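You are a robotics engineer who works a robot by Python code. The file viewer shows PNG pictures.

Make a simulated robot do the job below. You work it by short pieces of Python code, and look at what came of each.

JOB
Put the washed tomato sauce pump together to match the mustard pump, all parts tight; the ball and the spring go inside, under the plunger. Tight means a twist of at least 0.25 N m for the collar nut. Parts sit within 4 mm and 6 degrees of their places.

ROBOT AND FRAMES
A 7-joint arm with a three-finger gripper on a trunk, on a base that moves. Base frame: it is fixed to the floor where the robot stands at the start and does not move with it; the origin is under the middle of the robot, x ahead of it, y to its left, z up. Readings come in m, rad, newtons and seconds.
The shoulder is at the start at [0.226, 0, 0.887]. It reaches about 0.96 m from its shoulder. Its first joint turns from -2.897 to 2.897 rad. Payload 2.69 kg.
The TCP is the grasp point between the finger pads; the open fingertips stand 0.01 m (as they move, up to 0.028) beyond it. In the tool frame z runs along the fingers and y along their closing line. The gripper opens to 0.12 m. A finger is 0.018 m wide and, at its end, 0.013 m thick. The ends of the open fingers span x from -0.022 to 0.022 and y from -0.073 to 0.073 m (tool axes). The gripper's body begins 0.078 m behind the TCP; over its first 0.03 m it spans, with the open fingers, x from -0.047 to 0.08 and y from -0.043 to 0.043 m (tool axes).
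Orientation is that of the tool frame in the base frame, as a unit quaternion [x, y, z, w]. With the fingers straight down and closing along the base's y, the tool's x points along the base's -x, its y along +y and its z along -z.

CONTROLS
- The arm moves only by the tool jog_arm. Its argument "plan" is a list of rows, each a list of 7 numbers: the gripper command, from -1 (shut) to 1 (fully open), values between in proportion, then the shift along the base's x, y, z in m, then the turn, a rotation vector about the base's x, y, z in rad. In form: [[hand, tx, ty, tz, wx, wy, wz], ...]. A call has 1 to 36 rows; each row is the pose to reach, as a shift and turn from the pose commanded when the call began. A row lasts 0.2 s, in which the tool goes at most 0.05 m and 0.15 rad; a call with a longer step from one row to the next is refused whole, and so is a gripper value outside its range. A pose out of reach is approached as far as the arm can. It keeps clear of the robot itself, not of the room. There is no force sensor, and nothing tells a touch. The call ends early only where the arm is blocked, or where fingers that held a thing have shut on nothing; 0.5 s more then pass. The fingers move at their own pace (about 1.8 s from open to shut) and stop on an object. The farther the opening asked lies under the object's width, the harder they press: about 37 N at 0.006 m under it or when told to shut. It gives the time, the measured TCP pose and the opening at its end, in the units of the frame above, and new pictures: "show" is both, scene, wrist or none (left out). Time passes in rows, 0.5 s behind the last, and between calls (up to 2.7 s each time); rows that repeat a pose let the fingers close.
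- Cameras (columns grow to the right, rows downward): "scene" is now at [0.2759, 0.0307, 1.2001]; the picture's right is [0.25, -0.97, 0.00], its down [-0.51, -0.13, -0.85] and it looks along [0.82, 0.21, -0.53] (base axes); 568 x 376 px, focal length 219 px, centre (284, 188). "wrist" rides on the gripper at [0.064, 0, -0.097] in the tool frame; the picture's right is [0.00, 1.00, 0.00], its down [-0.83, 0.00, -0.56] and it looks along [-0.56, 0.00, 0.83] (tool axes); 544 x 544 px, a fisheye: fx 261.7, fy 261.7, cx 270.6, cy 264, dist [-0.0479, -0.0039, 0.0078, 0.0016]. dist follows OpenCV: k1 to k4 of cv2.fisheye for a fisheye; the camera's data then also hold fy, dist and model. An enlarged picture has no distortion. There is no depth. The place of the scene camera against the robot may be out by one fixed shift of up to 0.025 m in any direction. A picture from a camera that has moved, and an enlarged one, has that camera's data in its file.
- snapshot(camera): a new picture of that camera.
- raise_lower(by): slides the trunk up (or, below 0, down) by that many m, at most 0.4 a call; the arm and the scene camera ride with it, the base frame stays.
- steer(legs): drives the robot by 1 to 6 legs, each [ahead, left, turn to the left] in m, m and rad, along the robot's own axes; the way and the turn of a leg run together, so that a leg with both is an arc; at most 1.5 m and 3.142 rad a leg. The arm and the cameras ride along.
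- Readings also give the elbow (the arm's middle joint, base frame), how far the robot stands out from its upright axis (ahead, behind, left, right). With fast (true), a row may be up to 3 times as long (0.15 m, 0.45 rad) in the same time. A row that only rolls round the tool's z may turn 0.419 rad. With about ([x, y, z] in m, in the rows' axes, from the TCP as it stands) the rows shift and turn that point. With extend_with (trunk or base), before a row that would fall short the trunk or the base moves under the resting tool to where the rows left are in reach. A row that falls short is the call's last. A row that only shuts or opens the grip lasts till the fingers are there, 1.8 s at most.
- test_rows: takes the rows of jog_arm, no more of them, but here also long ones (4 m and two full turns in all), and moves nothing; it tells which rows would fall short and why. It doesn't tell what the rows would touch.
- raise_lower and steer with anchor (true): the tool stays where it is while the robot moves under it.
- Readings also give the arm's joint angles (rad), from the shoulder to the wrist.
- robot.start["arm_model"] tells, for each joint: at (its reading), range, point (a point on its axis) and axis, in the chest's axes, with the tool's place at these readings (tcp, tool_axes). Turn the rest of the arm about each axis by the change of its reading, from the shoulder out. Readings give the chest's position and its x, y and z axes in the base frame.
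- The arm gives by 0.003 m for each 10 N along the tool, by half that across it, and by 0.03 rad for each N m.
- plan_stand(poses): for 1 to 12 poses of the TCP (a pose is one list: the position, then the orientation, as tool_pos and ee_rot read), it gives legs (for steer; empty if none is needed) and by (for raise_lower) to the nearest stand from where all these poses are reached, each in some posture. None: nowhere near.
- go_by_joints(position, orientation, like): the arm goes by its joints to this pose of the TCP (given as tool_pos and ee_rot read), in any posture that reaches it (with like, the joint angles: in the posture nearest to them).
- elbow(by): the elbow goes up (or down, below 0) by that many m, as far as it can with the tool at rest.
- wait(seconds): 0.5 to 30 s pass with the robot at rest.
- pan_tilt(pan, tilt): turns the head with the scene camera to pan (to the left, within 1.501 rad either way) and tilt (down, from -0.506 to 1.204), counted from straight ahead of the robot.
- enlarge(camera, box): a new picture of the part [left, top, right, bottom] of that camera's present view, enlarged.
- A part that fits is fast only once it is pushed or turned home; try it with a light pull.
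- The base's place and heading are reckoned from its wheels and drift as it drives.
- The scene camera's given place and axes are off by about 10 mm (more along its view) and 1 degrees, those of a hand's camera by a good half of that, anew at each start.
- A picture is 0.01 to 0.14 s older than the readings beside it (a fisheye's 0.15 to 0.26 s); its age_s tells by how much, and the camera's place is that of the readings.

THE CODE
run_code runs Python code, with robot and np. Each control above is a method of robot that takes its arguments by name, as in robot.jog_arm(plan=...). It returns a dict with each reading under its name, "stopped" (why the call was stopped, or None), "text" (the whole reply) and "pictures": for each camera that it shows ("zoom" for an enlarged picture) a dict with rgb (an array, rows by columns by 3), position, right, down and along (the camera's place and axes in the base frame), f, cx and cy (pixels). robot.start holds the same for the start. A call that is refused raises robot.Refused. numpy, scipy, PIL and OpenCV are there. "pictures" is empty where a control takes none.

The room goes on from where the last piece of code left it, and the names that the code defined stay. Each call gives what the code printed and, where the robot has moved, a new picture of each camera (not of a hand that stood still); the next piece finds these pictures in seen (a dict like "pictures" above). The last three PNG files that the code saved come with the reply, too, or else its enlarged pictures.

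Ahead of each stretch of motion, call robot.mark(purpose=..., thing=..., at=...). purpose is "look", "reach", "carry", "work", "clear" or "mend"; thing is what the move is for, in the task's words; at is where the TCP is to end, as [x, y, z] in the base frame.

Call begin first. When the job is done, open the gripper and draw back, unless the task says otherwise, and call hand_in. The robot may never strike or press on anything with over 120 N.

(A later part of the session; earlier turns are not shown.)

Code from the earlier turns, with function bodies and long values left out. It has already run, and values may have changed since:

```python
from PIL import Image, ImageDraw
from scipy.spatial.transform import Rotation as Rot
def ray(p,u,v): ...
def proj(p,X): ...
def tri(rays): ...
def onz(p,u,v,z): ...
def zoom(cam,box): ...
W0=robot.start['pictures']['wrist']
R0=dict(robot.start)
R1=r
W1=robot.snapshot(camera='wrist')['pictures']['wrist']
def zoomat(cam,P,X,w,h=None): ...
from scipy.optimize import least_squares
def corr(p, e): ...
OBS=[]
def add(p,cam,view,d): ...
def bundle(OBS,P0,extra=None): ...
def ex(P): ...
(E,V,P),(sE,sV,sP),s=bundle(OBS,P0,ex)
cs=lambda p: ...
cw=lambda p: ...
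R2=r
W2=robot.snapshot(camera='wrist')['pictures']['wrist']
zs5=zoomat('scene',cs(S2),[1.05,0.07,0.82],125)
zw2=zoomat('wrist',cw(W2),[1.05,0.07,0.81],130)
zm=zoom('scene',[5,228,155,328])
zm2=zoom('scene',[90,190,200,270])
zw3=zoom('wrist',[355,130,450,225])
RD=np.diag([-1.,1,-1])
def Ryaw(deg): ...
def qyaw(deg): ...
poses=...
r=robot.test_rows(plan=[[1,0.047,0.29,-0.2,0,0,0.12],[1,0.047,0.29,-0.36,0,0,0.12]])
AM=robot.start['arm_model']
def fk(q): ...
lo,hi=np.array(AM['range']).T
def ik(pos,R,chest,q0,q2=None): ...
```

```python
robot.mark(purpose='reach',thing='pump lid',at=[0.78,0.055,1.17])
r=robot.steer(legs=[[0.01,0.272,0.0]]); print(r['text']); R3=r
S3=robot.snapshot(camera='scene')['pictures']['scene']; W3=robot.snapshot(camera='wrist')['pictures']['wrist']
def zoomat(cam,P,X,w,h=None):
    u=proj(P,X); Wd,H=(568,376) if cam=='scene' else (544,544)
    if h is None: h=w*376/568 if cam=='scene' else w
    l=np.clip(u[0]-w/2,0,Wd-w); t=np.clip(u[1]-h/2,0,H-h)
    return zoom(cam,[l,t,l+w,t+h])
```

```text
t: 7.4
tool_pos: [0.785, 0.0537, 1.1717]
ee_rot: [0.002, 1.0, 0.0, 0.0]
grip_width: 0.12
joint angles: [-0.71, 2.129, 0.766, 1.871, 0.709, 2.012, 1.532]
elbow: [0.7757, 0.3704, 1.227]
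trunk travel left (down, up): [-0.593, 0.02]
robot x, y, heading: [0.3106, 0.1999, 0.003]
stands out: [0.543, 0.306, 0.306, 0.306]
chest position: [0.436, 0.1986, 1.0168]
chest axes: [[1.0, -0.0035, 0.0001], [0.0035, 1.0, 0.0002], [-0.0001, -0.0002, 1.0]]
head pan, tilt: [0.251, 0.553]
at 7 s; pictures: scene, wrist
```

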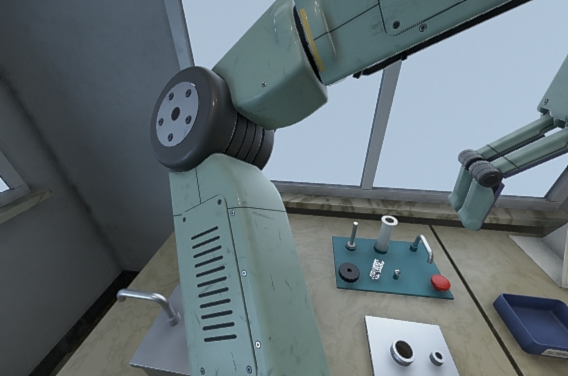

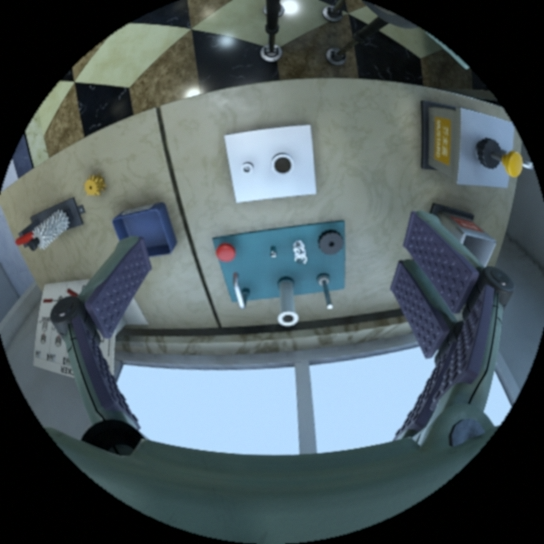

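```python
zw4=zoom('wrist',[222,115,322,215]); zw5=zoom('wrist',[207,195,352,340]); zw6=zoom('wrist',[415,95,544,200])
```

```text
at 7 s; pictures: 039_zoom.png, 040_zoom.png, 041_zoom.png
```

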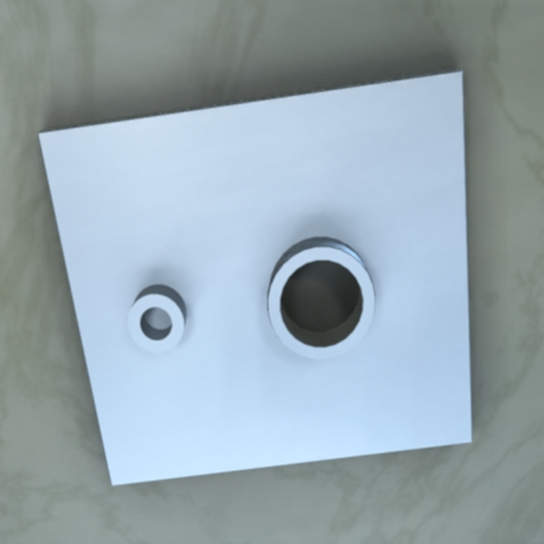

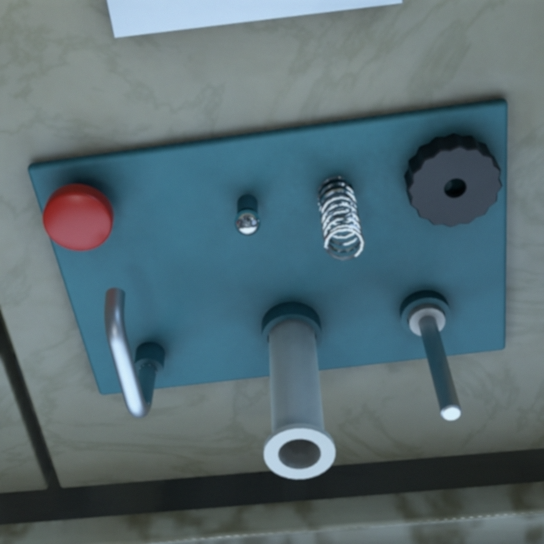

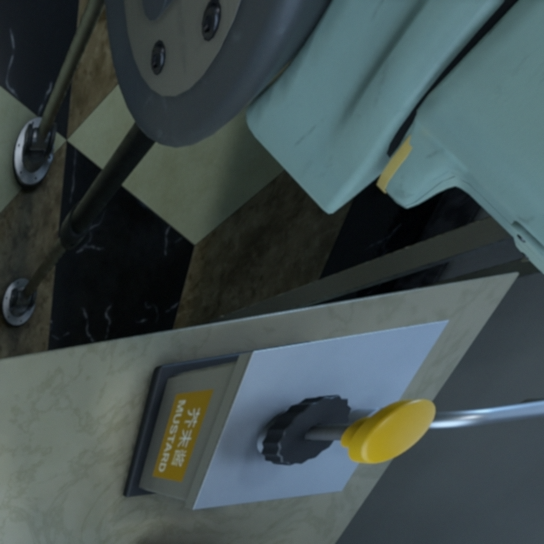

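```python
zs6=zoom('scene',[322,210,460,302]); zs7=zoom('scene',[360,306,465,376]); zw7=zoom('wrist',[420,195,505,280])
```

```text
at 7 s; pictures: 042_zoom.png, 043_zoom.png, 044_zoom.png
```

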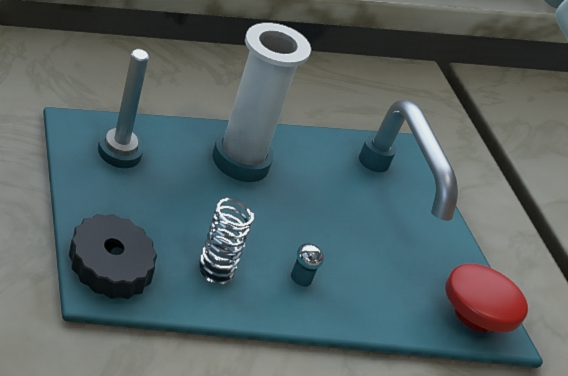

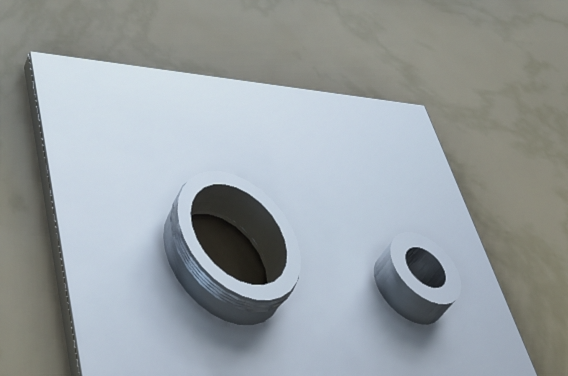

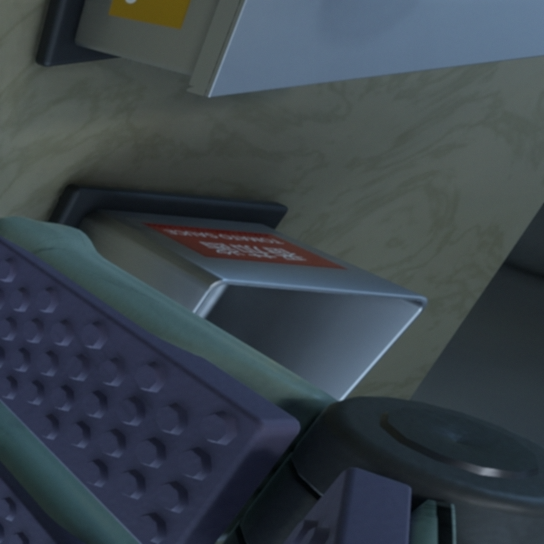

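```python
add(zs5,'s','s2',{'cyl':(281,53),'knob':(446.5,293),'mFR':(493,359),'mBR':(467,154)})
add(zw2,'w','w2',{'ball':(209,211),'mFR':(23,165),'mBR':(26,347)})
add(zw3,'w','w2',{'lFL':(410,160),'lFR':(84,205),'lBR':(58,460),'lBL':(333,429),'boss':(278,329),'sboss':(147,344)})
add(zm,'s','s2',{'M1':(46,314),'M2':(322,360),'M3':(522,124)})
add(zm2,'s','s2',{'J1':(177,133),'J2':(331,182)})
add(zw4,'w','w3',{'lFL':(462,71.5),'lFR':(39,133),'lBR':(112.5,485),'lBL':(471.5,442),'boss':(321,304),'sboss':(156,323.5)})
add(zw5,'w','w3',{'cyl':(299.5,454),'plg':(450.5,413),'nut':(455.5,188),'ball':(247.5,223),'knob':(77,218),'mFL':(507,101),'mFR':(28,166),'mBR':(101,394),'mBL':(505,349)})
add(zw6,'w','w3',{'M1':(448,321),'M2':(253,351),'M3':(193,509)})
add(zw7,'w','w3',{'M3':(208,96),'J1':(428,301),'J2':(219,281)})
add(zs6,'s','s3',{'cyl':(279,42),'plg':(139.5,55),'nut':(114,246.5),'ball':(310,256),'knob':(488,294),'mFL':(62,318),'mFR':(544,364),'mBL':(43,107)})
add(zs7,'s','s3',{'lBL':(30,51),'lBR':(425,105),'boss':(238.5,234),'sboss':(425.5,267)})
def corr2(p,e,b=None):
    q=corr(p,e)
    if b is not None:
        Rz=Rot.from_rotvec([0,0,b[2]]).as_matrix()
        q['position']=q['position']+[b[0],b[1],0]+np.cross([0,0,b[2]],q['position']-[0.2,0,0])
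        for k in('right','down','along'): q[k]=Rz@q[k]
    return q
def bundle(OBS,P0,extra=None):
    names=list(dict.fromkeys(o[3] for o in OBS)); views=sorted({o[2] for o in OBS})
    P0={n:(P0[n] if n in P0 else tri([ray(corr(o[0],E[o[1]]),*o[4]) for o in OBS if o[3]==n])[0]) for n in names}
    def unpack(x):
        E={'s':x[:6],'w':x[6:12],'b0':x[12:15],'b1':x[15:18]}; V={v:x[18+6*i:24+6*i] for i,v in enumerate(views)}
        k=18+6*len(views); P={n:x[k+3*i:k+3*i+3] for i,n in enumerate(names)}
        return E,V,P
    def res(x):
        E,V,P=unpack(x); r=[]; C={}
        for p,c,v,n,u in OBS:
            if id(p) not in C: C[id(p)]=corr2(p,E[c]+V[v],{'0':E['b0'],'1':E['b0'],'2':E['b1']}.get(v[1:]))
            r+=list((proj(C[id(p)],P[n])-u)/(2.0 if n[0] in 'mJk' else 0.8))
        r+=list(E['s']/[.018,.018,.02,.017,.017,.017])+list(E['w']/[.005,.005,.007,.01,.01,.01])+list(E['b0']/[.005,.005,.007])+list(E['b1']/[.004,.004,.006])
        for v in views: r+=list(V[v]/[.0008,.0008,.0008,.002,.002,.002])
        if extra: r+=extra(P)
        return np.array(r)
    x0=np.concatenate([np.zeros(18+6*len(views))]+[P0[n] for n in names])
    s=least_squares(res,x0,x_scale=0.01)
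    cov=np.linalg.inv(s.jac.T@s.jac); sd=np.sqrt(np.diag(cov))
    return unpack(s.x),unpack(sd),s
(E,V,P),(sE,sV,sP),s=bundle(OBS,P,ex)
print(s.cost,len(OBS)); print(E,sE)
for n in P: print(n,P[n],sP[n])
print(V)
print([(o[2],o[3],s.fun[2*i:2*i+2].round(1)) for i,o in enumerate(OBS) if np.abs(s.fun[2*i:2*i+2]).max()>1.8])
```

```text
29.59039352488617 109
{'s': array([-0.0155,  0.0203,  0.0027, -0.013 , -0.0243,  0.0057]), 'w': array([-0.001 ,  0.0016, -0.0013, -0.0049, -0.0117,  0.0036]), 'b0': array([-0.0004, -0.0018, -0.0052]), 'b1': array([ 0.0008, -0.0006, -0.0027])} {'s': array([0.0053, 0.0054, 0.0065, 0.0026, 0.0059, 0.0041]), 'w': array([0.0048, 0.0048, 0.0066, 0.0026, 0.0042, 0.0057]), 'b0': array([0.0029, 0.0027, 0.002 ]), 'b1': array([0.002 , 0.0024, 0.0024])}
cyl [1.1105 0.084  0.8951] [0.0064 0.0057 0.0069]
plg [1.0976 0.1733 0.8756] [0.0064 0.0057 0.007 ]
nut [0.993  0.1782 0.7939] [0.0061 0.0054 0.0072]
ball [1.0135 0.0546 0.7994] [0.0061 0.0054 0.0072]
knob [ 1.0091 -0.0474  0.8019] [0.0063 0.0055 0.0073]
mFL [0.9463 0.2063 0.7737] [0.0061 0.0054 0.0073]
mFR [ 0.9883 -0.0801  0.7737] [0.0061 0.0055 0.0073]
mBR [ 1.1757 -0.0524  0.7737] [0.0069 0.006  0.0073]
mBL [1.134  0.2343 0.7737] [0.0068 0.006  0.0073]
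boss [0.8227 0.0717 0.804 ] [0.0057 0.0051 0.0071]
sboss [0.8307 0.007  0.7997] [0.0057 0.0051 0.0071]
lFL [0.7475 0.1223 0.7813] [0.0057 0.0051 0.0072]
lFR [ 0.7659 -0.0349  0.7813] [0.0057 0.0051 0.0071]
lBR [ 0.9034 -0.0186  0.7814] [0.0058 0.0052 0.0072]
lBL [0.885  0.1386 0.7813] [0.0058 0.0052 0.0072]
M1 [0.6456 0.5252 0.897 ] [0.0065 0.0077 0.0078]
M2 [0.6639 0.3635 0.8994] [0.006  0.0061 0.0075]
M3 [0.8023 0.3793 0.8996] [0.0061 0.0065 0.0077]
J1 [0.9149 0.5631 0.8974] [0.008  0.0119 0.0099]
J2 [0.8995 0.4335 0.901 ] [0.0074 0.0092 0.0095]
{'s0': array([-0.0001, -0.0001,  0.0001, -0.0006, -0.0007, -0.0004]), 's1': array([-0.    , -0.    ,  0.    ,  0.0003, -0.0002,  0.0003]), 's2': array([ 0.0001,  0.0001, -0.0001, -0.0004,  0.0005,  0.    ]), 's3': array([ 0.    ,  0.    , -0.0001,  0.0005,  0.0002,  0.0001]), 'w0': array([-0.    ,  0.0003, -0.0001, -0.0003, -0.0005,  0.    ]), 'w1': array([-0.0002, -0.0002, -0.0004, -0.0002,  0.0004,  0.001 ]), 'w2': array([ 0.0001, -0.0001,  0.0003, -0.0003, -0.0005, -0.0002]), 'w3': array([ 0.0001, -0.    ,  0.0001,  0.0007,  0.0001, -0.0007])}
[('w0', 'ball', array([-0.4, -2. ]))]
at 7 s; pictures: none, as the robot has not moved
```

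```python
zf1=zoom('wrist',[375,200,505,365]); zf2=zoom('wrist',[60,228,170,345]); zf3=zoom('scene',[430,150,540,235])
def show(p,name,k=2,marks=None,box=None):
    im=Image.fromarray(p['rgb'])
    if box is None: box=(0,0,im.width,im.height)
    im=im.crop(box); im=im.resize((int(im.width*k),int(im.height*k)),Image.BICUBIC); d=ImageDraw.Draw(im)
    for m in (marks or []):
        pts,col=m; pts=(np.atleast_2d(pts)-box[:2])*k
        for u in pts: d.ellipse([u[0]-1,u[1]-1,u[0]+1,u[1]+1],fill=col)
    im.save(name)
show(zf1,'a.png');show(zf2,'b.png');show(zf3,'c.png')
```

```text
at 7 s; pictures: a.png, b.png, c.png
```

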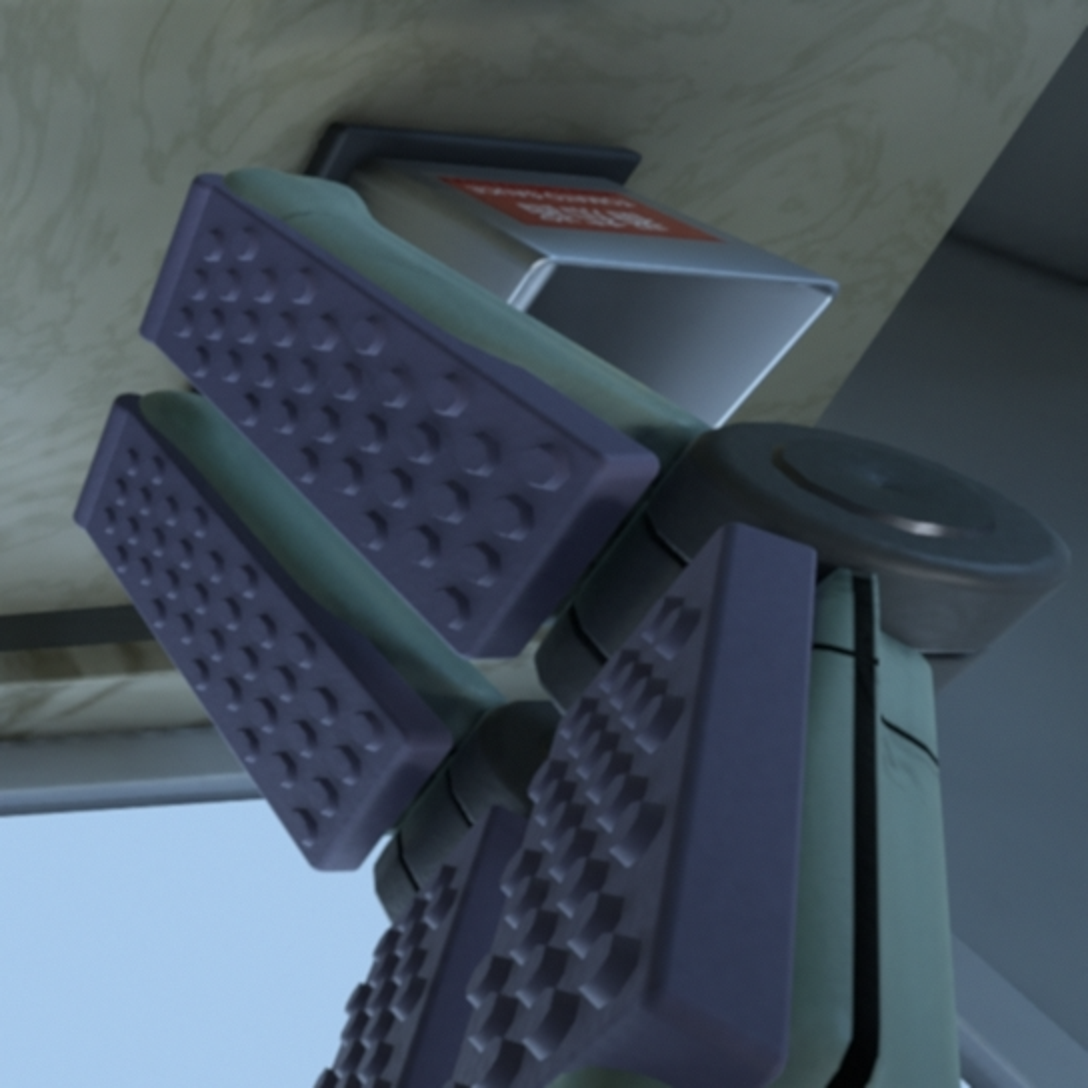

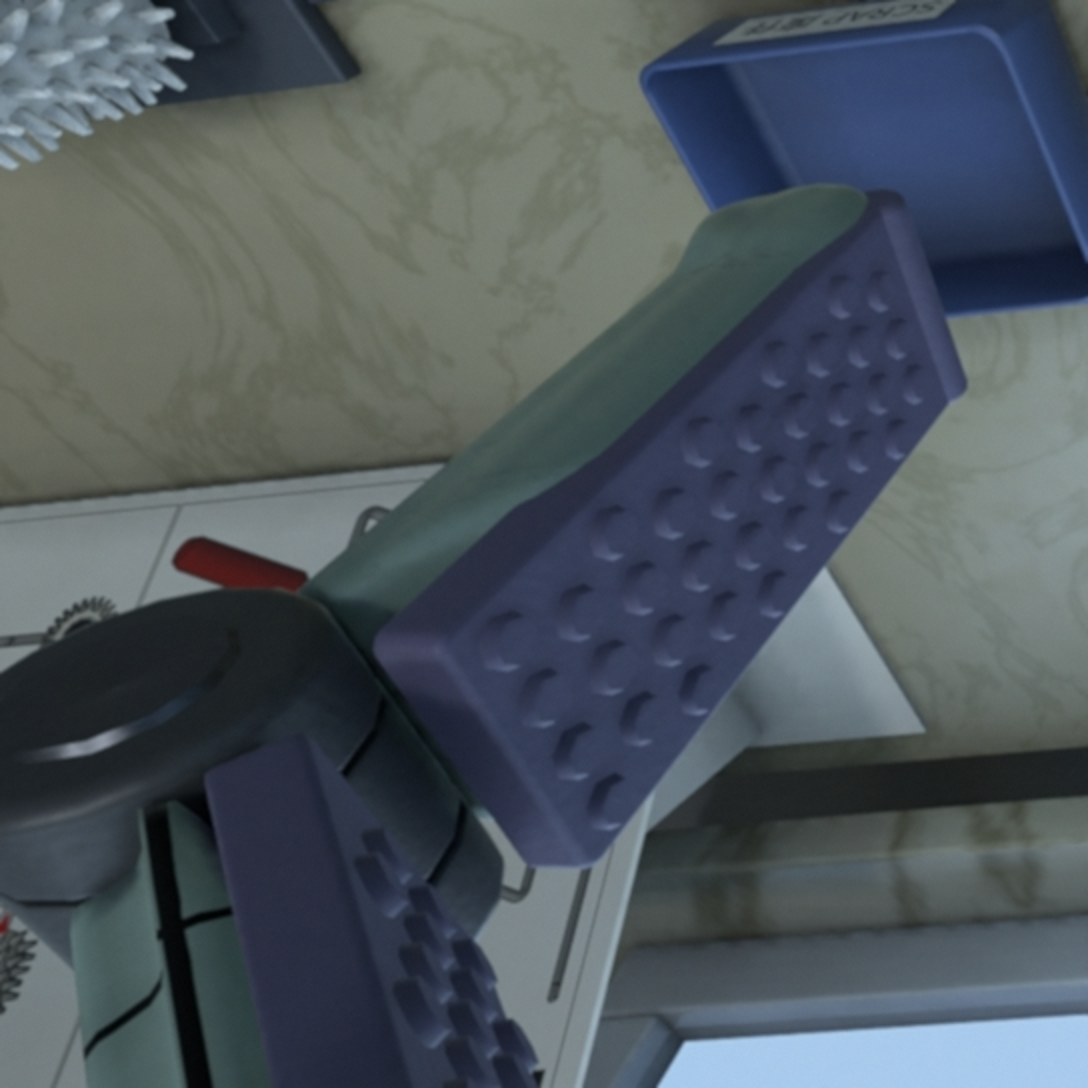

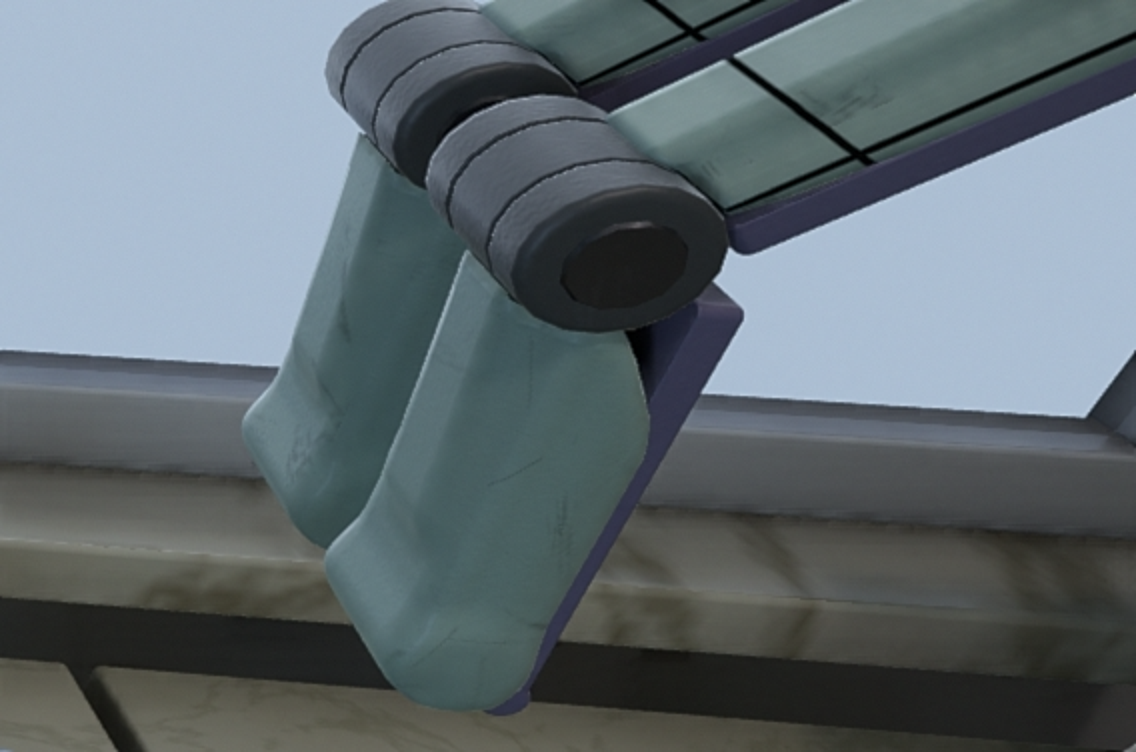

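```python
def Rcam(p):
    R=np.stack([p['right'],p['down'],p['along']],1); U,_,Vt=np.linalg.svd(R); return U@Vt
for W,R_ in [(W0,R0),(W1,R1),(W2,R2),(W3,R3)]:
    Rt=Rot.from_quat(R_['ee_rot']).as_matrix(); M=Rt.T@Rcam(W)
    print(Rt.T@(W['position']-R_['tool_pos']),np.degrees(np.arctan2(-M[0,2],M[2,2])),M[:,0])
AL=np.radians(33.9); PC=np.array([0.064,0,-0.0955])
def RCT(): return np.array([[0,1,0],[-np.cos(AL),0,-np.sin(AL)],[-np.sin(AL),0,np.cos(AL)]]).T
def intool(p):
    q=dict(p); q['position']=PC.copy(); q['right'],q['down'],q['along']=RCT().T; return q
def ony(p,u,v,y):
    o,d=ray(p,u,v); return o+d*(y-o[1])/d[1]
for n,p,y,us in [('f1',zf1,0.06,[(195,177),(139,335),(603,455),(457,655),(547,468),(450,606)]),('f2',zf1,0.06,[(117,396),(73,520),(410,742),(314,868),(370,730),(306,826)]),('th',zf2,-0.06,[(903,194),(969,388),(437,643),(595,862),(500,643),(607,802)])]:
    print(n); print(np.array([ony(cw(intool(p)),u[0]/2,u[1]/2,y) for u in us]))
```

```text
[ 0.0635  0.0013 -0.0957] 33.7051661904719 [ 0.0063  1.     -0.0006]
[ 0.0636  0.0011 -0.0939] 33.70052421268312 [0.0067 1.     0.0007]
[ 0.0644 -0.0014 -0.0962] 33.68448979227004 [ 0.0066  1.     -0.0003]
[ 0.0646  0.0012 -0.0956] 33.85674182775051 [ 0.0037  1.     -0.    ]
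f1
[[ 0.0254  0.06   -0.0009]
 [ 0.0075  0.06   -0.0009]
 [ 0.0266  0.06   -0.0483]
 [ 0.009   0.06   -0.048 ]
 [ 0.0238  0.06   -0.0459]
 [ 0.0115  0.06   -0.0457]]
f2
[[-0.0005  0.06   -0.0008]
 [-0.0188  0.06   -0.0007]
 [ 0.0007  0.06   -0.0488]
 [-0.0161  0.06   -0.0483]
 [-0.0017  0.06   -0.0458]
 [-0.014   0.06   -0.0458]]
th
[[ 0.0136 -0.06   -0.002 ]
 [-0.004  -0.06   -0.0022]
 [ 0.0149 -0.06   -0.0494]
 [-0.0018 -0.06   -0.0491]
 [ 0.0123 -0.06   -0.0469]
 [ 0.0001 -0.06   -0.0467]]
at 7 s; pictures: none, as the robot has not moved
```

```python
from scipy.interpolate import PchipInterpolator
CMD={'p':np.array([0.7845,0.055,1.171]),'yaw':0.0,'g':0.12,'tilt':np.zeros(2)}
LOG=[]
def Rcmd(yaw,tilt): return Rot.from_rotvec([tilt[0],tilt[1],0]).as_matrix()@Ryaw(yaw)
def gcmd(w): return float(np.clip(w/0.06-1,-1,1))
def mkrows(wps,v=0.04,w=0.13,blend=0.03,minrows=2,hold=0):
    # wps: list of dicts p,yaw,g,tilt (missing = keep)
    S=[np.r_[CMD['p'],np.radians(CMD['yaw']),CMD['tilt'],CMD['g']]]
    for k in wps:
        s=S[-1].copy()
        if 'p' in k: s[:3]=k['p']
        if 'd' in k: s[:3]+=k['d']
        if 'yaw' in k: s[3]=np.radians(k['yaw'])
        if 'tilt' in k: s[4:6]=k['tilt']
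        if 'g' in k: s[6]=k['g']
        S.append(s)
    S=np.array(S)
    L=np.array([max(np.linalg.norm(b[:3]-a[:3])/k.get('v',v),np.linalg.norm(b[3:6]-a[3:6])/w,1e-3) for a,b,k in zip(S[:-1],S[1:],wps)])
    T=np.r_[0,np.cumsum(L)]
    pad=1.5 if T[-1]>1 else 0.5
    n=max(minrows,int(np.ceil(T[-1]+pad)))
    ts=(np.arange(1,n+1))/n*(T[-1]+pad)
    out=np.array([[np.mean(np.interp(np.linspace(t-pad,t,21),T,S[:,j])) for j in range(7)] for t in ts])
    out[-1]=S[-1]
    return np.vstack([out]+[out[-1:]]*hold)
def toplan(states):
    R0_=Rcmd(CMD['yaw'],CMD['tilt']); rows=[]
    for s in states:
        rv=Rot.from_matrix(Rcmd(np.degrees(s[3]),s[4:6])@R0_.T).as_rotvec()
        rows.append([gcmd(s[6])]+[float(a) for a in (s[:3]-CMD['p'])]+[float(a) for a in rv])
    return rows
def look():
    global S,W
    S=robot.snapshot(camera='scene')['pictures']['scene']; W=robot.snapshot(camera='wrist')['pictures']['wrist']
def run(states,test=True):
    global RR
    plan=toplan(states)
    if test:
        t=robot.test_rows(plan=plan)['text']
        if 'every row is in reach' not in t: print('NOT RUN:',t); return None
    r=robot.jog_arm(plan=plan); s=states[-1]
    CMD.update(p=s[:3].copy(),yaw=np.degrees(s[3]),tilt=s[4:6].copy(),g=s[6]); RR=r
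    look(); LOG.append((dict(CMD),{k:v for k,v in r.items() if k!='pictures'},{k:v for k,v in W.items() if k!='rgb'}))
    er=Rot.from_matrix(Rot.from_quat(r['ee_rot']).as_matrix()@Rcmd(CMD['yaw'],CMD['tilt']).T).as_rotvec()
    print('rows',len(plan),'stopped',r['stopped'],'t',r['t'],'cmd',CMD['p'],round(CMD['yaw'],1),'err mm',((np.array(r['tool_pos'])-CMD['p'])*1000).round(1),'rot',er.round(4),'grip',r['grip_width'])
    print('  q',r['joint angles'],'elbow',r['elbow'],'trunk',r['trunk travel left (down, up)'])
    Rc=Rcmd(CMD['yaw'],CMD['tilt']); print('  cam in cmd frame',Rc.T@(W['position']-CMD['p']),Rot.from_matrix(Rc.T@Rcam(W)@RCT().T).as_rotvec())
    if r['stopped']: print(r['text'])
    return r
def move(*wps,**kw): return run(mkrows(list(wps),**kw))
robot.mark(purpose='reach',thing='pump lid',at=[0.827,0.072,0.80])
move(dict(p=[0.827,0.072,0.97],yaw=6.8,g=0.07))
```

```text
rows 7 stopped None t 9.2 cmd [0.827 0.072 0.97 ] 6.8 err mm [ 0.1  2.3 -1. ] rot [-0.0022  0.0039 -0.0086] grip 0.0699
  q [-0.82, 1.845, 1.098, 2.271, 1.049, 1.728, 1.468] elbow [0.7934, 0.4239, 1.1296] trunk [-0.593, 0.02]
  cam in cmd frame [ 0.0638  0.0021 -0.0942] [0.0031 0.0045 0.0042]
at 9 s; pictures: scene, wrist
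```

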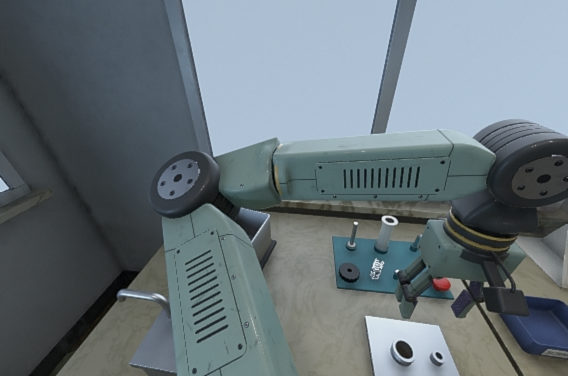

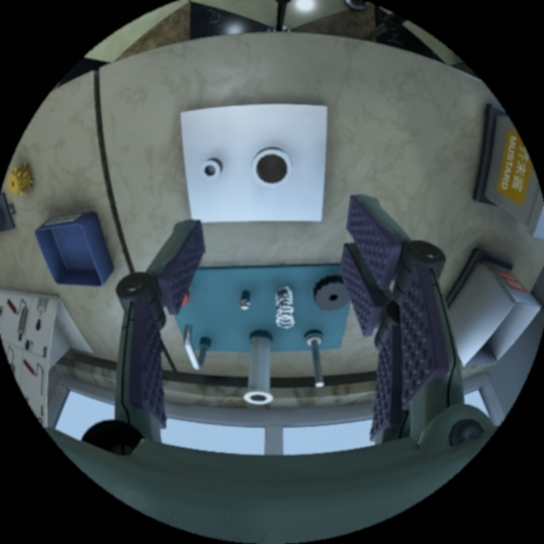

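```python
R4=RR;W4=W;S4=S
zw8=zoom('wrist',[175,90,335,230]); zw9=zoom('wrist',[175,255,355,415]); zs8=zoom('scene',[385,255,505,335])
```

```text
at 9 s; pictures: 053_zoom.png, 054_zoom.png, 055_zoom.png
```

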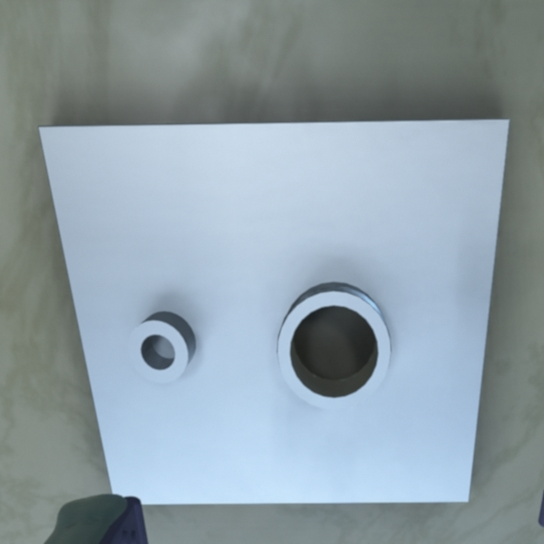

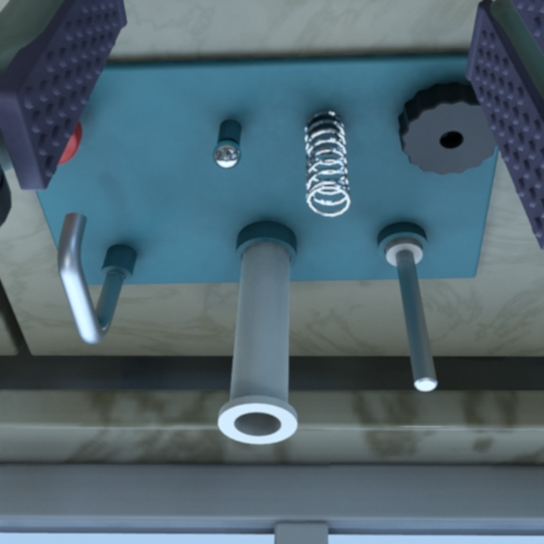

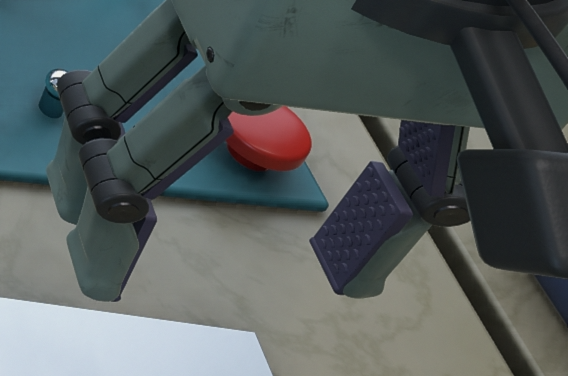

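```python
zf4=zoom('wrist',[325,185,425,345]); zf5=zoom('wrist',[125,210,225,320]); zw10=zoom('wrist',[440,245,544,375])
show(zf4,'a.png');show(zf5,'b.png');show(zw10,'c.png',1)
```

```text
at 9 s; pictures: a.png, b.png, c.png
```

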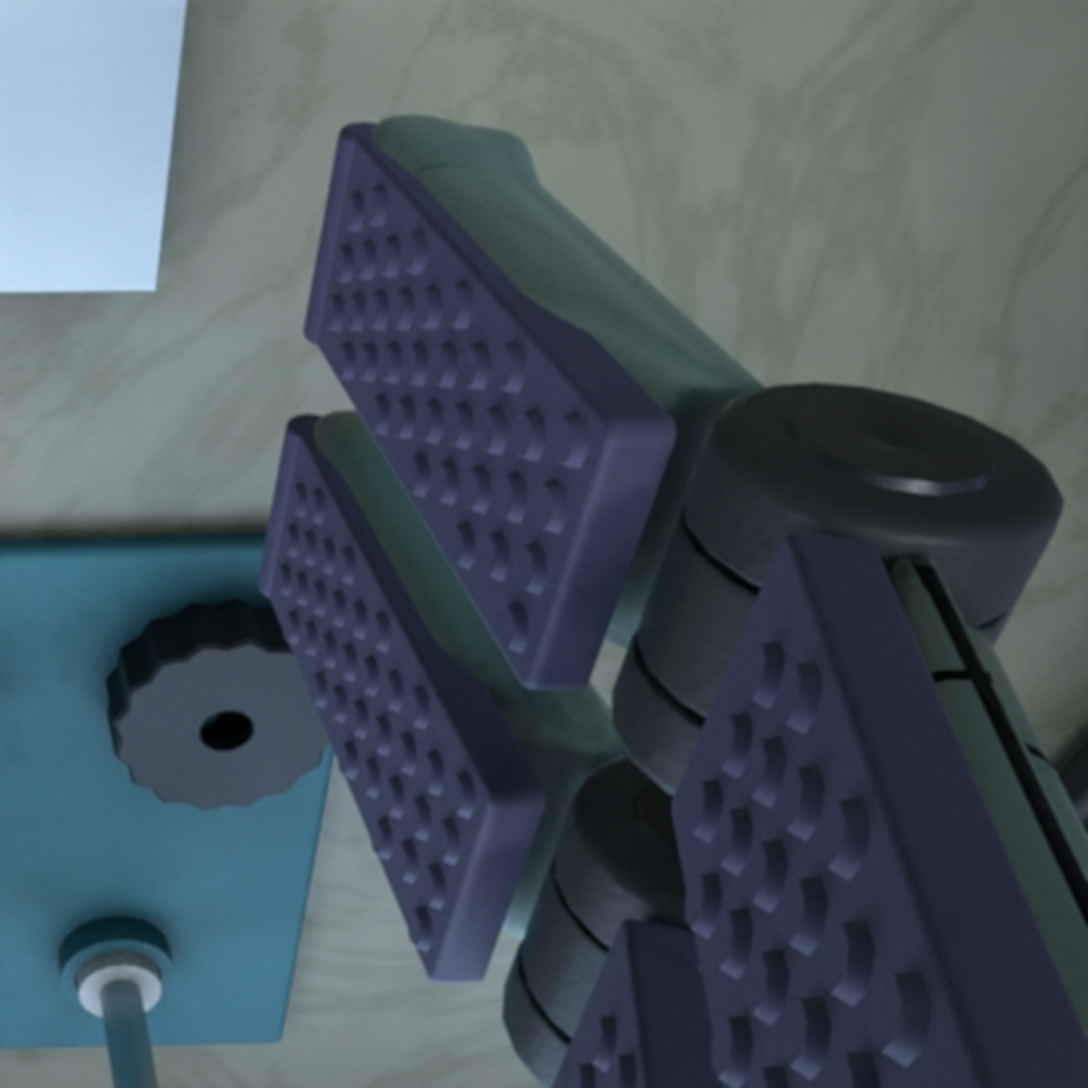

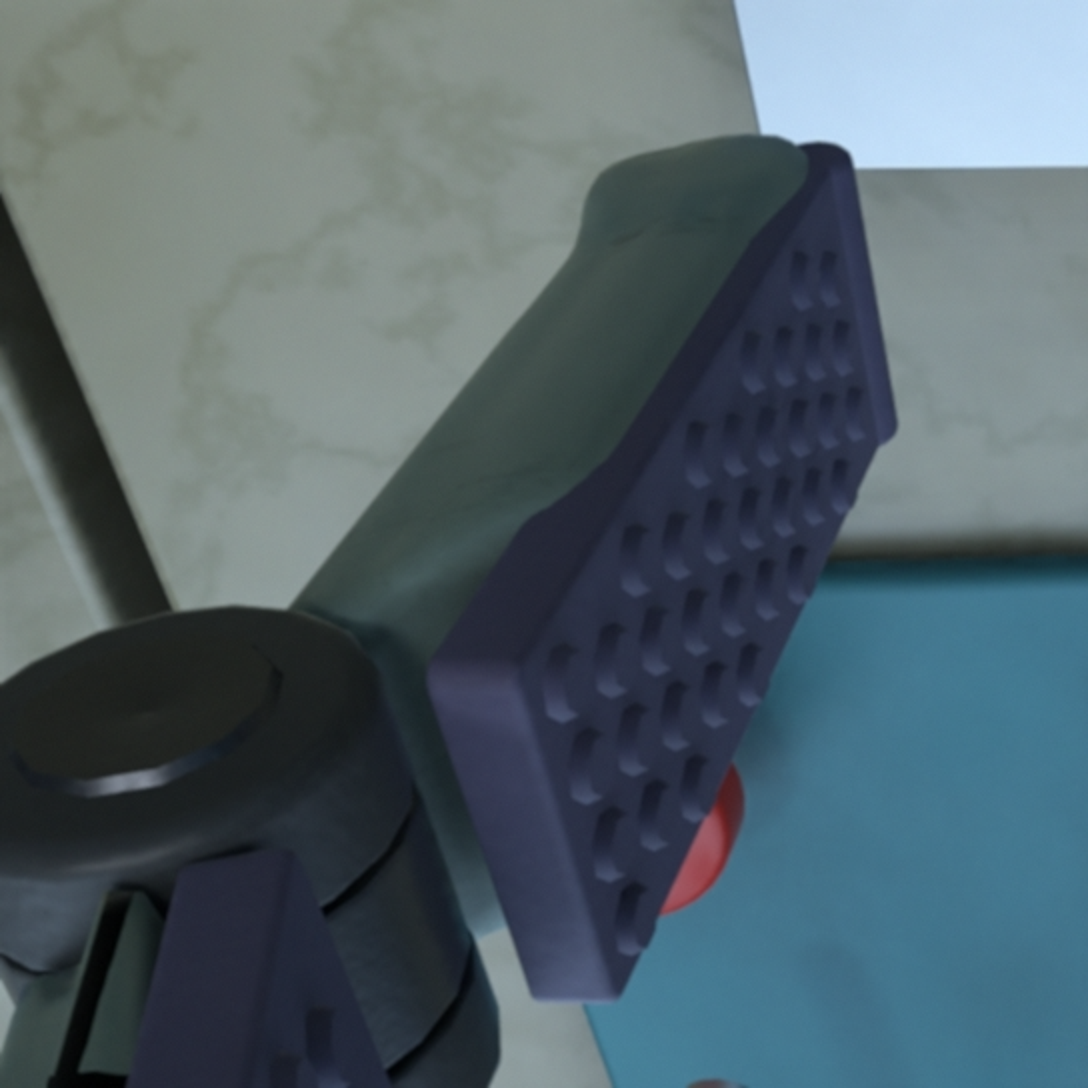

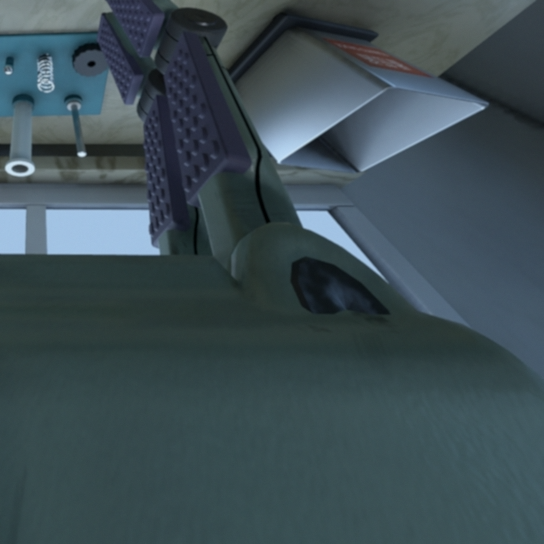

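```python
add(zw8,'w','w4',{'lFL':(509.5,119.5),'lFR':(38.5,127),'lBL':(469,501.5),'boss':(334.5,352.5),'sboss':(158,352.5)})
add(zw9,'w','w4',{'cyl':(257.5,424.5),'plg':(426,384),'nut':(451.5,140),'ball':(226.5,155),'mBL':(476,277)})
add(zs8,'s','s4',{'lBR':(254,332),'JT1':(336,293),'JT2':(309,239),'JT3':(399,211),'JT4':(371,163)})
add(zf5,'w','w4',{'JT1':(425,74),'JT2':(449,216),'JT3':(260.5,332.5),'JT4':(310,500)})
add(zw10,'w','w4',{'J1':(490,104),'J2':(391,86),'J3':(279,162),'J4':(360,172)})
(E,V,P),(sE,sV,sP),s=bundle(OBS,P,ex)
print(s.cost,len(OBS)); print(E,sE)
for n in P: print(n,P[n])
print(V['w3'],V['w4'],V['s3'],V['s4'])
print([(o[2],o[3],s.fun[2*i:2*i+2].round(1)) for i,o in enumerate(OBS) if np.abs(s.fun[2*i:2*i+2]).max()>1.8])
for n,p,y,us in [('f1',zf4,0.035,[(343,127),(304,335),(610,425),(527,688)]),('f2',zf4,0.035,[(290,419),(258,588),(487,798),(432,978)]),('th',zf5,-0.035,[(850,148),(898,432),(521,665),(620,1000)])]:
    print(n); print(np.array([ony(cw(intool(p)),u[0]/2,u[1]/2,y) for u in us]))
c=W4; Rt=Rcam(c)@RCT().T; pt=c['position']-Rt@PC
print([Rt.T@(P['JT%d'%i]-pt) for i in (1,2,3,4)])
print(S3['position'],S4['position'],S3['along'],S4['along'])
```

```text
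code15:38: RuntimeWarning: invalid value encountered in sqrt
  cov=np.linalg.inv(s.jac.T@s.jac); sd=np.sqrt(np.diag(cov))
33.410556892965445 132
{'s': array([-0.0176,  0.0196,  0.0047, -0.0126, -0.0228,  0.0056]), 'w': array([ 0.0009,  0.0025, -0.    , -0.0057, -0.0128,  0.0048]), 'b0': array([-0.0011, -0.002 , -0.0053]), 'b1': array([ 0.0007, -0.0018, -0.0025])} {'s': array([0.0047, 0.0053, 0.0059, 0.0023, 0.0057, 0.004 ]), 'w': array([0.0045, 0.0046, 0.0064, 0.0022, 0.0039, 0.0055]), 'b0': array([0.0021, 0.0025, 0.0018]), 'b1': array([0.002 , 0.002 , 0.0021])}
cyl [1.1142 0.085  0.8937]
plg [1.1014 0.1747 0.8738]
nut [0.9966 0.1796 0.792 ]
ball [1.0168 0.0555 0.7977]
knob [ 1.0123 -0.0467  0.8002]
mFL [0.9496 0.2078 0.7718]
mFR [ 0.9915 -0.0796  0.7718]
mBR [ 1.1797 -0.052   0.7718]
mBL [1.138  0.2357 0.7718]
boss [0.8254 0.073  0.8021]
sboss [0.8333 0.0081 0.7979]
lFL [0.7501 0.1239 0.7794]
lFR [ 0.7684 -0.0339  0.7794]
lBR [ 0.9063 -0.0177  0.7795]
lBL [0.888  0.1401 0.7794]
M1 [0.6482 0.5291 0.8941]
M2 [0.6664 0.3662 0.897 ]
M3 [0.8054 0.382  0.8974]
J1 [0.9179 0.5652 0.896 ]
J2 [0.9047 0.4391 0.8962]
JT1 [0.8182 0.039  0.9543]
JT2 [0.8366 0.0407 0.9536]
JT3 [0.8211 0.0362 0.9972]
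JT4 [0.8353 0.0398 1.0009]
J3 [-5.4081 -7.6815  4.7422]
J4 [12.5481 19.3464 -5.6916]
[-0.      0.0002  0.0004  0.0001 -0.0002 -0.001 ] [ 0.0003 -0.0003 -0.0004  0.0001  0.001   0.0008] [ 0.     -0.      0.0001  0.0008  0.0001  0.0001] [ 0.0001 -0.0001 -0.0001  0.0003  0.0004 -0.0002]
[('w0', 'ball', array([-0.4, -2. ]))]
f1
[[ 0.0258  0.035   0.0095]
 [ 0.0086  0.035   0.0101]
 [ 0.0273  0.035  -0.0371]
 [ 0.0113  0.035  -0.0371]]
f2
[[ 0.0009  0.035   0.0099]
 [-0.0171  0.035   0.0106]
 [ 0.0028  0.035  -0.0366]
 [-0.0125  0.035  -0.0368]]
th
[[ 0.0098 -0.035   0.0186]
 [-0.0086 -0.035   0.018 ]
 [ 0.0119 -0.035  -0.0318]
 [-0.0051 -0.035  -0.0323]]
[array([ 0.0122, -0.0332,  0.0143]), array([-0.0063, -0.0336,  0.0149]), array([ 0.0098, -0.0364, -0.0286]), array([-0.0046, -0.0346, -0.0324])]
[0.587  0.2287 1.3294] [0.5873 0.2293 1.3294] [ 0.8249  0.2085 -0.5254] [ 0.8248  0.2084 -0.5256]
at 9 s; pictures: none, as the robot has not moved
```

```python
FO=[(zf1,0,0.013,1,[(195,177),(139,335),(603,455),(457,655)]),(zf1,0,-0.013,1,[(117,396),(73,520),(410,742),(314,868)]),(zf2,0,0,-1,[(903,194),(969,388),(437,643),(595,862)]),
    (zf4,1,0.013,1,[(343,127),(304,335),(610,425),(527,688)]),(zf4,1,-0.013,1,[(290,419),(258,588),(487,798),(432,978)]),(zf5,1,0,-1,[(850,148),(898,432),(521,665),(620,1000)])]
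def camtool(p,m):
    q=dict(p); q['position']=m[:3].copy(); q['right'],q['down'],q['along']=(Rot.from_rotvec(m[3:6]).as_matrix()@RCT()).T; return q
# mount rotation from readings + map
rv=np.array([Rot.from_matrix(Rot.from_quat(R_['ee_rot']).as_matrix().T@Rcam(cw(W_))@RCT().T).as_rotvec() for W_,R_ in [(W0,R0),(W1,R1),(W2,R2),(W3,R3),(W4,R4)]]); print(rv)
def fr(x,sig):
    r=[]
    for p,k,xc,sg,us in FO:
        zt=[0.010,x[6]][k]; y=sg*([0.06,0.035][k]+x[10]); q=camtool(p,x)
        for X,u in zip([[xc+x[7],y,zt],[xc-x[7],y,zt],[xc+x[8],y,zt-x[9]],[xc-x[8],y,zt-x[9]]],us): r+=list((proj(q,X)-np.array(u)/2)/1.2)
    return np.r_[r,(x[3:6]-rv.mean(0))/sig,x[10]/0.001]
for sig in (1,0.003):
    s_=least_squares(fr,np.r_[0.06,0,-0.09,0,0,0,0.025,0.009,0.009,0.048,0],x_scale=0.01,args=(sig,)); print(s_.x,s_.cost,np.sqrt(np.diag(np.linalg.inv(s_.jac.T@s_.jac))))
MT=s_.x[:6].copy()
```

```text
[[ 0.0073 -0.0023  0.0048]
 [ 0.0087 -0.0022  0.0045]
 [ 0.0077 -0.0019  0.0045]
 [ 0.0079 -0.0049  0.0074]
 [ 0.0093 -0.0053  0.0068]]
[ 0.0576 -0.0011 -0.0906  0.0061  0.0252  0.003   0.026   0.0091  0.0086  0.049   0.0017] 101.26477721036626 [0.0002 0.0002 0.0003 0.0013 0.0017 0.0012 0.0001 0.0001 0.0001 0.0002 0.0001]
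[ 0.058  -0.001  -0.0897  0.007   0.0179  0.0039  0.0258  0.0091  0.0086  0.0485  0.0015] 135.4356526771138 [0.0002 0.0002 0.0003 0.0012 0.0015 0.0011 0.0001 0.0001 0.0001 0.0002 0.0001]
at 9 s; pictures: none, as the robot has not moved
```

```python
s_=least_squares(fr,np.r_[0.06,0,-0.09,0,0,0,0.025,0.009,0.009,0.048,0],x_scale=0.01,args=(0.0005,)); print(s_.x,s_.cost)
MT=s_.x[:6].copy(); PC=np.array([0.064,0.0005,-0.0957])
EW0=np.r_[RCT().T@(MT[:3]-PC),0,0,0]; print(EW0)
EWS=np.array([.001,.001,.002,.01,.01,.01])
def bundle(OBS,P0,extra=None):
    cnt={}
    for o in OBS: cnt.setdefault(o[3],set()).add(o[2])
    OBS=[o for o in OBS if len(cnt[o[3]])>1]
    names=list(dict.fromkeys(o[3] for o in OBS)); views=sorted({o[2] for o in OBS})
    P0={n:tri([ray(corr(o[0],E[o[1]]),*o[4]) for o in OBS if o[3]==n])[0] for n in names}
    def unpack(x):
        E={'s':x[:6],'w':x[6:12],'b0':x[12:15],'b1':x[15:18]}; V={v:x[18+6*i:24+6*i] for i,v in enumerate(views)}
        k=18+6*len(views); P={n:x[k+3*i:k+3*i+3] for i,n in enumerate(names)}
        return E,V,P
    def res(x):
        E,V,P=unpack(x); r=[]; C={}
        for p,c,v,n,u in OBS:
            if id(p) not in C: C[id(p)]=corr2(p,E[c]+V[v],{'0':E['b0'],'1':E['b0'],'2':E['b1']}.get(v[1:]))
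            r+=list((proj(C[id(p)],P[n])-u)/(2.0 if n[0] in 'mJk' else 0.8))
        r+=list(E['s']/[.018,.018,.02,.017,.017,.017])+list((E['w']-EW0)/EWS)+list(E['b0']/[.005,.005,.007])+list(E['b1']/[.004,.004,.006])
        for v in views: r+=list(V[v]/[.0006,.0006,.0006,.0015,.0015,.0015])
        if extra: r+=extra(P)
        return np.array(r)
    x0=np.concatenate([E['s'],E['w'],np.zeros(6+6*len(views))]+[P0[n] for n in names])
    s=least_squares(res,x0,x_scale=0.01)
    print('cost',s.cost,len(OBS),[(o[2],o[3],s.fun[2*i:2*i+2].round(1)) for i,o in enumerate(OBS) if np.abs(s.fun[2*i:2*i+2]).max()>2.2])
    return unpack(s.x)
E,V,P=bundle(OBS,P,ex); print(E)
for n in P: print(n,P[n])
cv_=lambda p,v:corr(p,E[v[0]]+V[v])
def dia(p,a,b,z): return np.linalg.norm(onz(p,*a,z)-onz(p,*b,z))
a=cv_(zw8,'w4'); b=cv_(zw9,'w4')
print('boss',dia(a,(277,345),(391,345),P['boss'][2]),dia(a,(290.5,351),(378,351),P['boss'][2]),'sboss',dia(a,(128,352),(189,352),P['sboss'][2]),dia(a,(141,352),(175,352),P['sboss'][2]))
print('cyl',dia(b,(218,424),(297.5,424),P['cyl'][2]),dia(b,(234,424),(281,424),P['cyl'][2]),dia(b,(230.5,398),(288.5,398),P['cyl'][2]-0.012),'ball',dia(b,(213,155),(241,155),P['ball'][2]),'rod',dia(b,(414.5,384),(437.5,384),P['plg'][2]),'nut hole',dia(b,(439,140),(464,140),P['nut'][2]))
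a=cv_(zw5,'w3'); print('nut',dia(a,(409,188),(502,185),P['nut'][2]),'knob',dia(a,(43,217),(114,217),P['knob'][2]))
```

```text
[ 0.059  -0.0007 -0.0872  0.0082 -0.0012  0.0055  0.0254  0.0089  0.0087  0.0473  0.0012] 223.01831550030755
[-0.0012 -0.0006  0.0098  0.      0.      0.    ]
cost 34.973712361423026 130 []
{'s': array([-0.0151,  0.0265,  0.0119, -0.0126, -0.0227,  0.0056]), 'w': array([-0.0011, -0.0005,  0.0097, -0.0061, -0.0131,  0.005 ]), 'b0': array([-0.0014, -0.002 , -0.0054]), 'b1': array([ 0.0008, -0.002 , -0.0026])}
cyl [1.1178 0.0829 0.8839]
plg [1.105  0.1728 0.8639]
nut [1.0001 0.1777 0.782 ]
ball [1.0202 0.0534 0.7877]
knob [ 1.0158 -0.0488  0.7902]
mFL [0.9531 0.2059 0.7618]
mFR [ 0.9949 -0.0817  0.7618]
mBR [ 1.1834 -0.0542  0.7618]
mBL [1.1417 0.2338 0.7618]
boss [0.8287 0.0711 0.7922]
sboss [0.8366 0.0061 0.7879]
lFL [0.7534 0.122  0.7694]
lFR [ 0.7716 -0.0359  0.7694]
lBR [ 0.9096 -0.0198  0.7695]
lBL [0.8914 0.1382 0.7694]
M1 [0.6515 0.5274 0.8842]
M2 [0.6697 0.3643 0.8873]
M3 [0.8087 0.38   0.8876]
J1 [0.9216 0.564  0.8858]
J2 [0.9082 0.4375 0.8861]
JT1 [0.8214 0.0371 0.9446]
JT2 [0.8398 0.0388 0.9438]
JT3 [0.8242 0.0344 0.9876]
JT4 [0.8384 0.0379 0.9912]
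boss 0.04140289523342903 0.03192568805415889 sboss 0.022743698400205282 0.012676994372070599
cyl 0.04159966733293076 0.02459387272486648 0.03108818627245357 ball 0.015692412360679333 rod 0.012453243963162863 nut hole 0.013934481434797934
nut 0.055157587603447765 knob 0.0428142095367753
at 9 s; pictures: none, as the robot has not moved
```

```python
def toolpose(Wp,v=None):
    c=cw(Wp) if v is None else cv_(Wp,v)
    Rt=Rcam(c)@(Rot.from_rotvec(MT[3:6]).as_matrix()@RCT()).T
    return c['position']-Rt@MT[:3],Rt
def tp(Wp=None):
    p,Rt=toolpose(W if Wp is None else Wp); er=Rot.from_matrix(Rt@Rcmd(CMD['yaw'],CMD['tilt']).T).as_rotvec()
    print('tool(cam)',p,'-cmd mm',((p-CMD['p'])*1000).round(1),'rot',er); return p,Rt
tp()
robot.mark(purpose='reach',thing='pump lid',at=[0.8287,0.071,0.801])
r=robot.elbow(by=0.09); print(r['text']); look(); tp()
```

```text
tool(cam) [0.8271 0.0728 0.9686] -cmd mm [ 0.1  0.8 -1.4] rot [-0.0029 -0.0007 -0.0102]
t: 10.2
tool_pos: [0.8262, 0.0739, 0.9694]
ee_rot: [-0.056, 0.998, 0.001, 0.0]
grip_width: 0.0699
joint angles: [-0.953, 2.121, 1.183, 2.271, 0.915, 1.482, 1.627]
elbow: [0.7398, 0.4224, 1.2158]
trunk travel left (down, up): [-0.593, 0.02]
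robot x, y, heading: [0.3106, 0.2002, 0.003]
stands out: [0.564, 0.306, 0.306, 0.306]
chest position: [0.4359, 0.1989, 1.0163]
chest axes: [[1.0, -0.0035, 0.0003], [0.0035, 1.0, 0.0001], [-0.0003, -0.0001, 1.0]]
head pan, tilt: [0.251, 0.553]
tool(cam) [0.8264 0.0723 0.9692] -cmd mm [-0.6  0.3 -0.8] rot [ 0.0018 -0.0028 -0.0061]
at 10 s; pictures: scene, wrist
```

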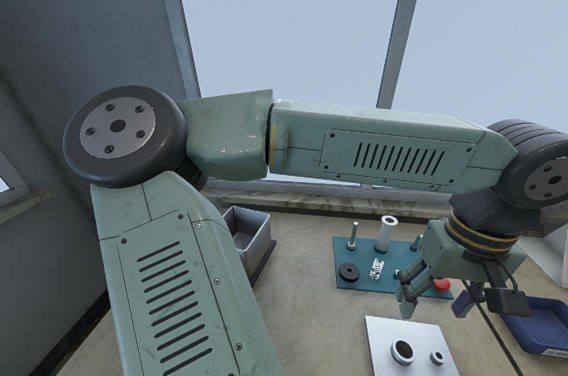

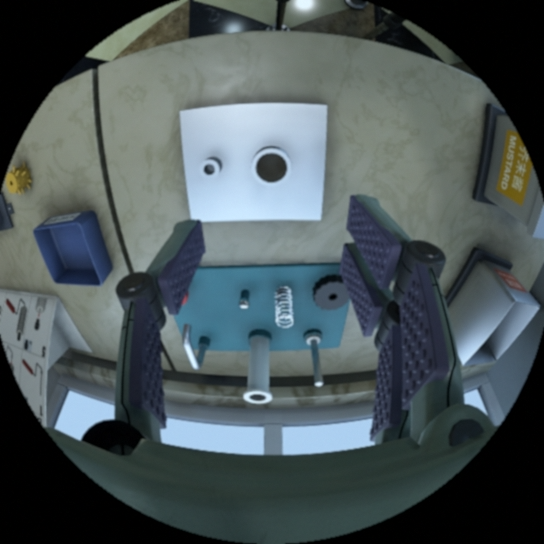

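```python
zs9=zoom('scene',[200,198,295,262])
move(dict(p=[0.829,0.0707,0.825],yaw=7.0,g=0.058)); tp()
W5=W; zw11=zoom('wrist',[170,130,370,330])
```

```text
rows 6 stopped None t 11.9 cmd [0.829  0.0707 0.825 ] 7.0 err mm [ 0.1 -1.2  0. ] rot [ 0.0022 -0.0039 -0.0081] grip 0.0583
  q [-0.813, 1.822, 1.518, 2.414, 1.368, 1.421, 1.433] elbow [0.8041, 0.4281, 1.1089] trunk [-0.593, 0.02]
  cam in cmd frame [ 0.0635 -0.0005 -0.0951] [-0.0019 -0.0026  0.0077]
tool(cam) [0.8304 0.0693 0.825 ] -cmd mm [ 1.4 -1.4 -0. ] rot [ 0.0028 -0.0072 -0.0137]
at 12 s; pictures: scene, wrist, 063_zoom.png, 068_zoom.png
```

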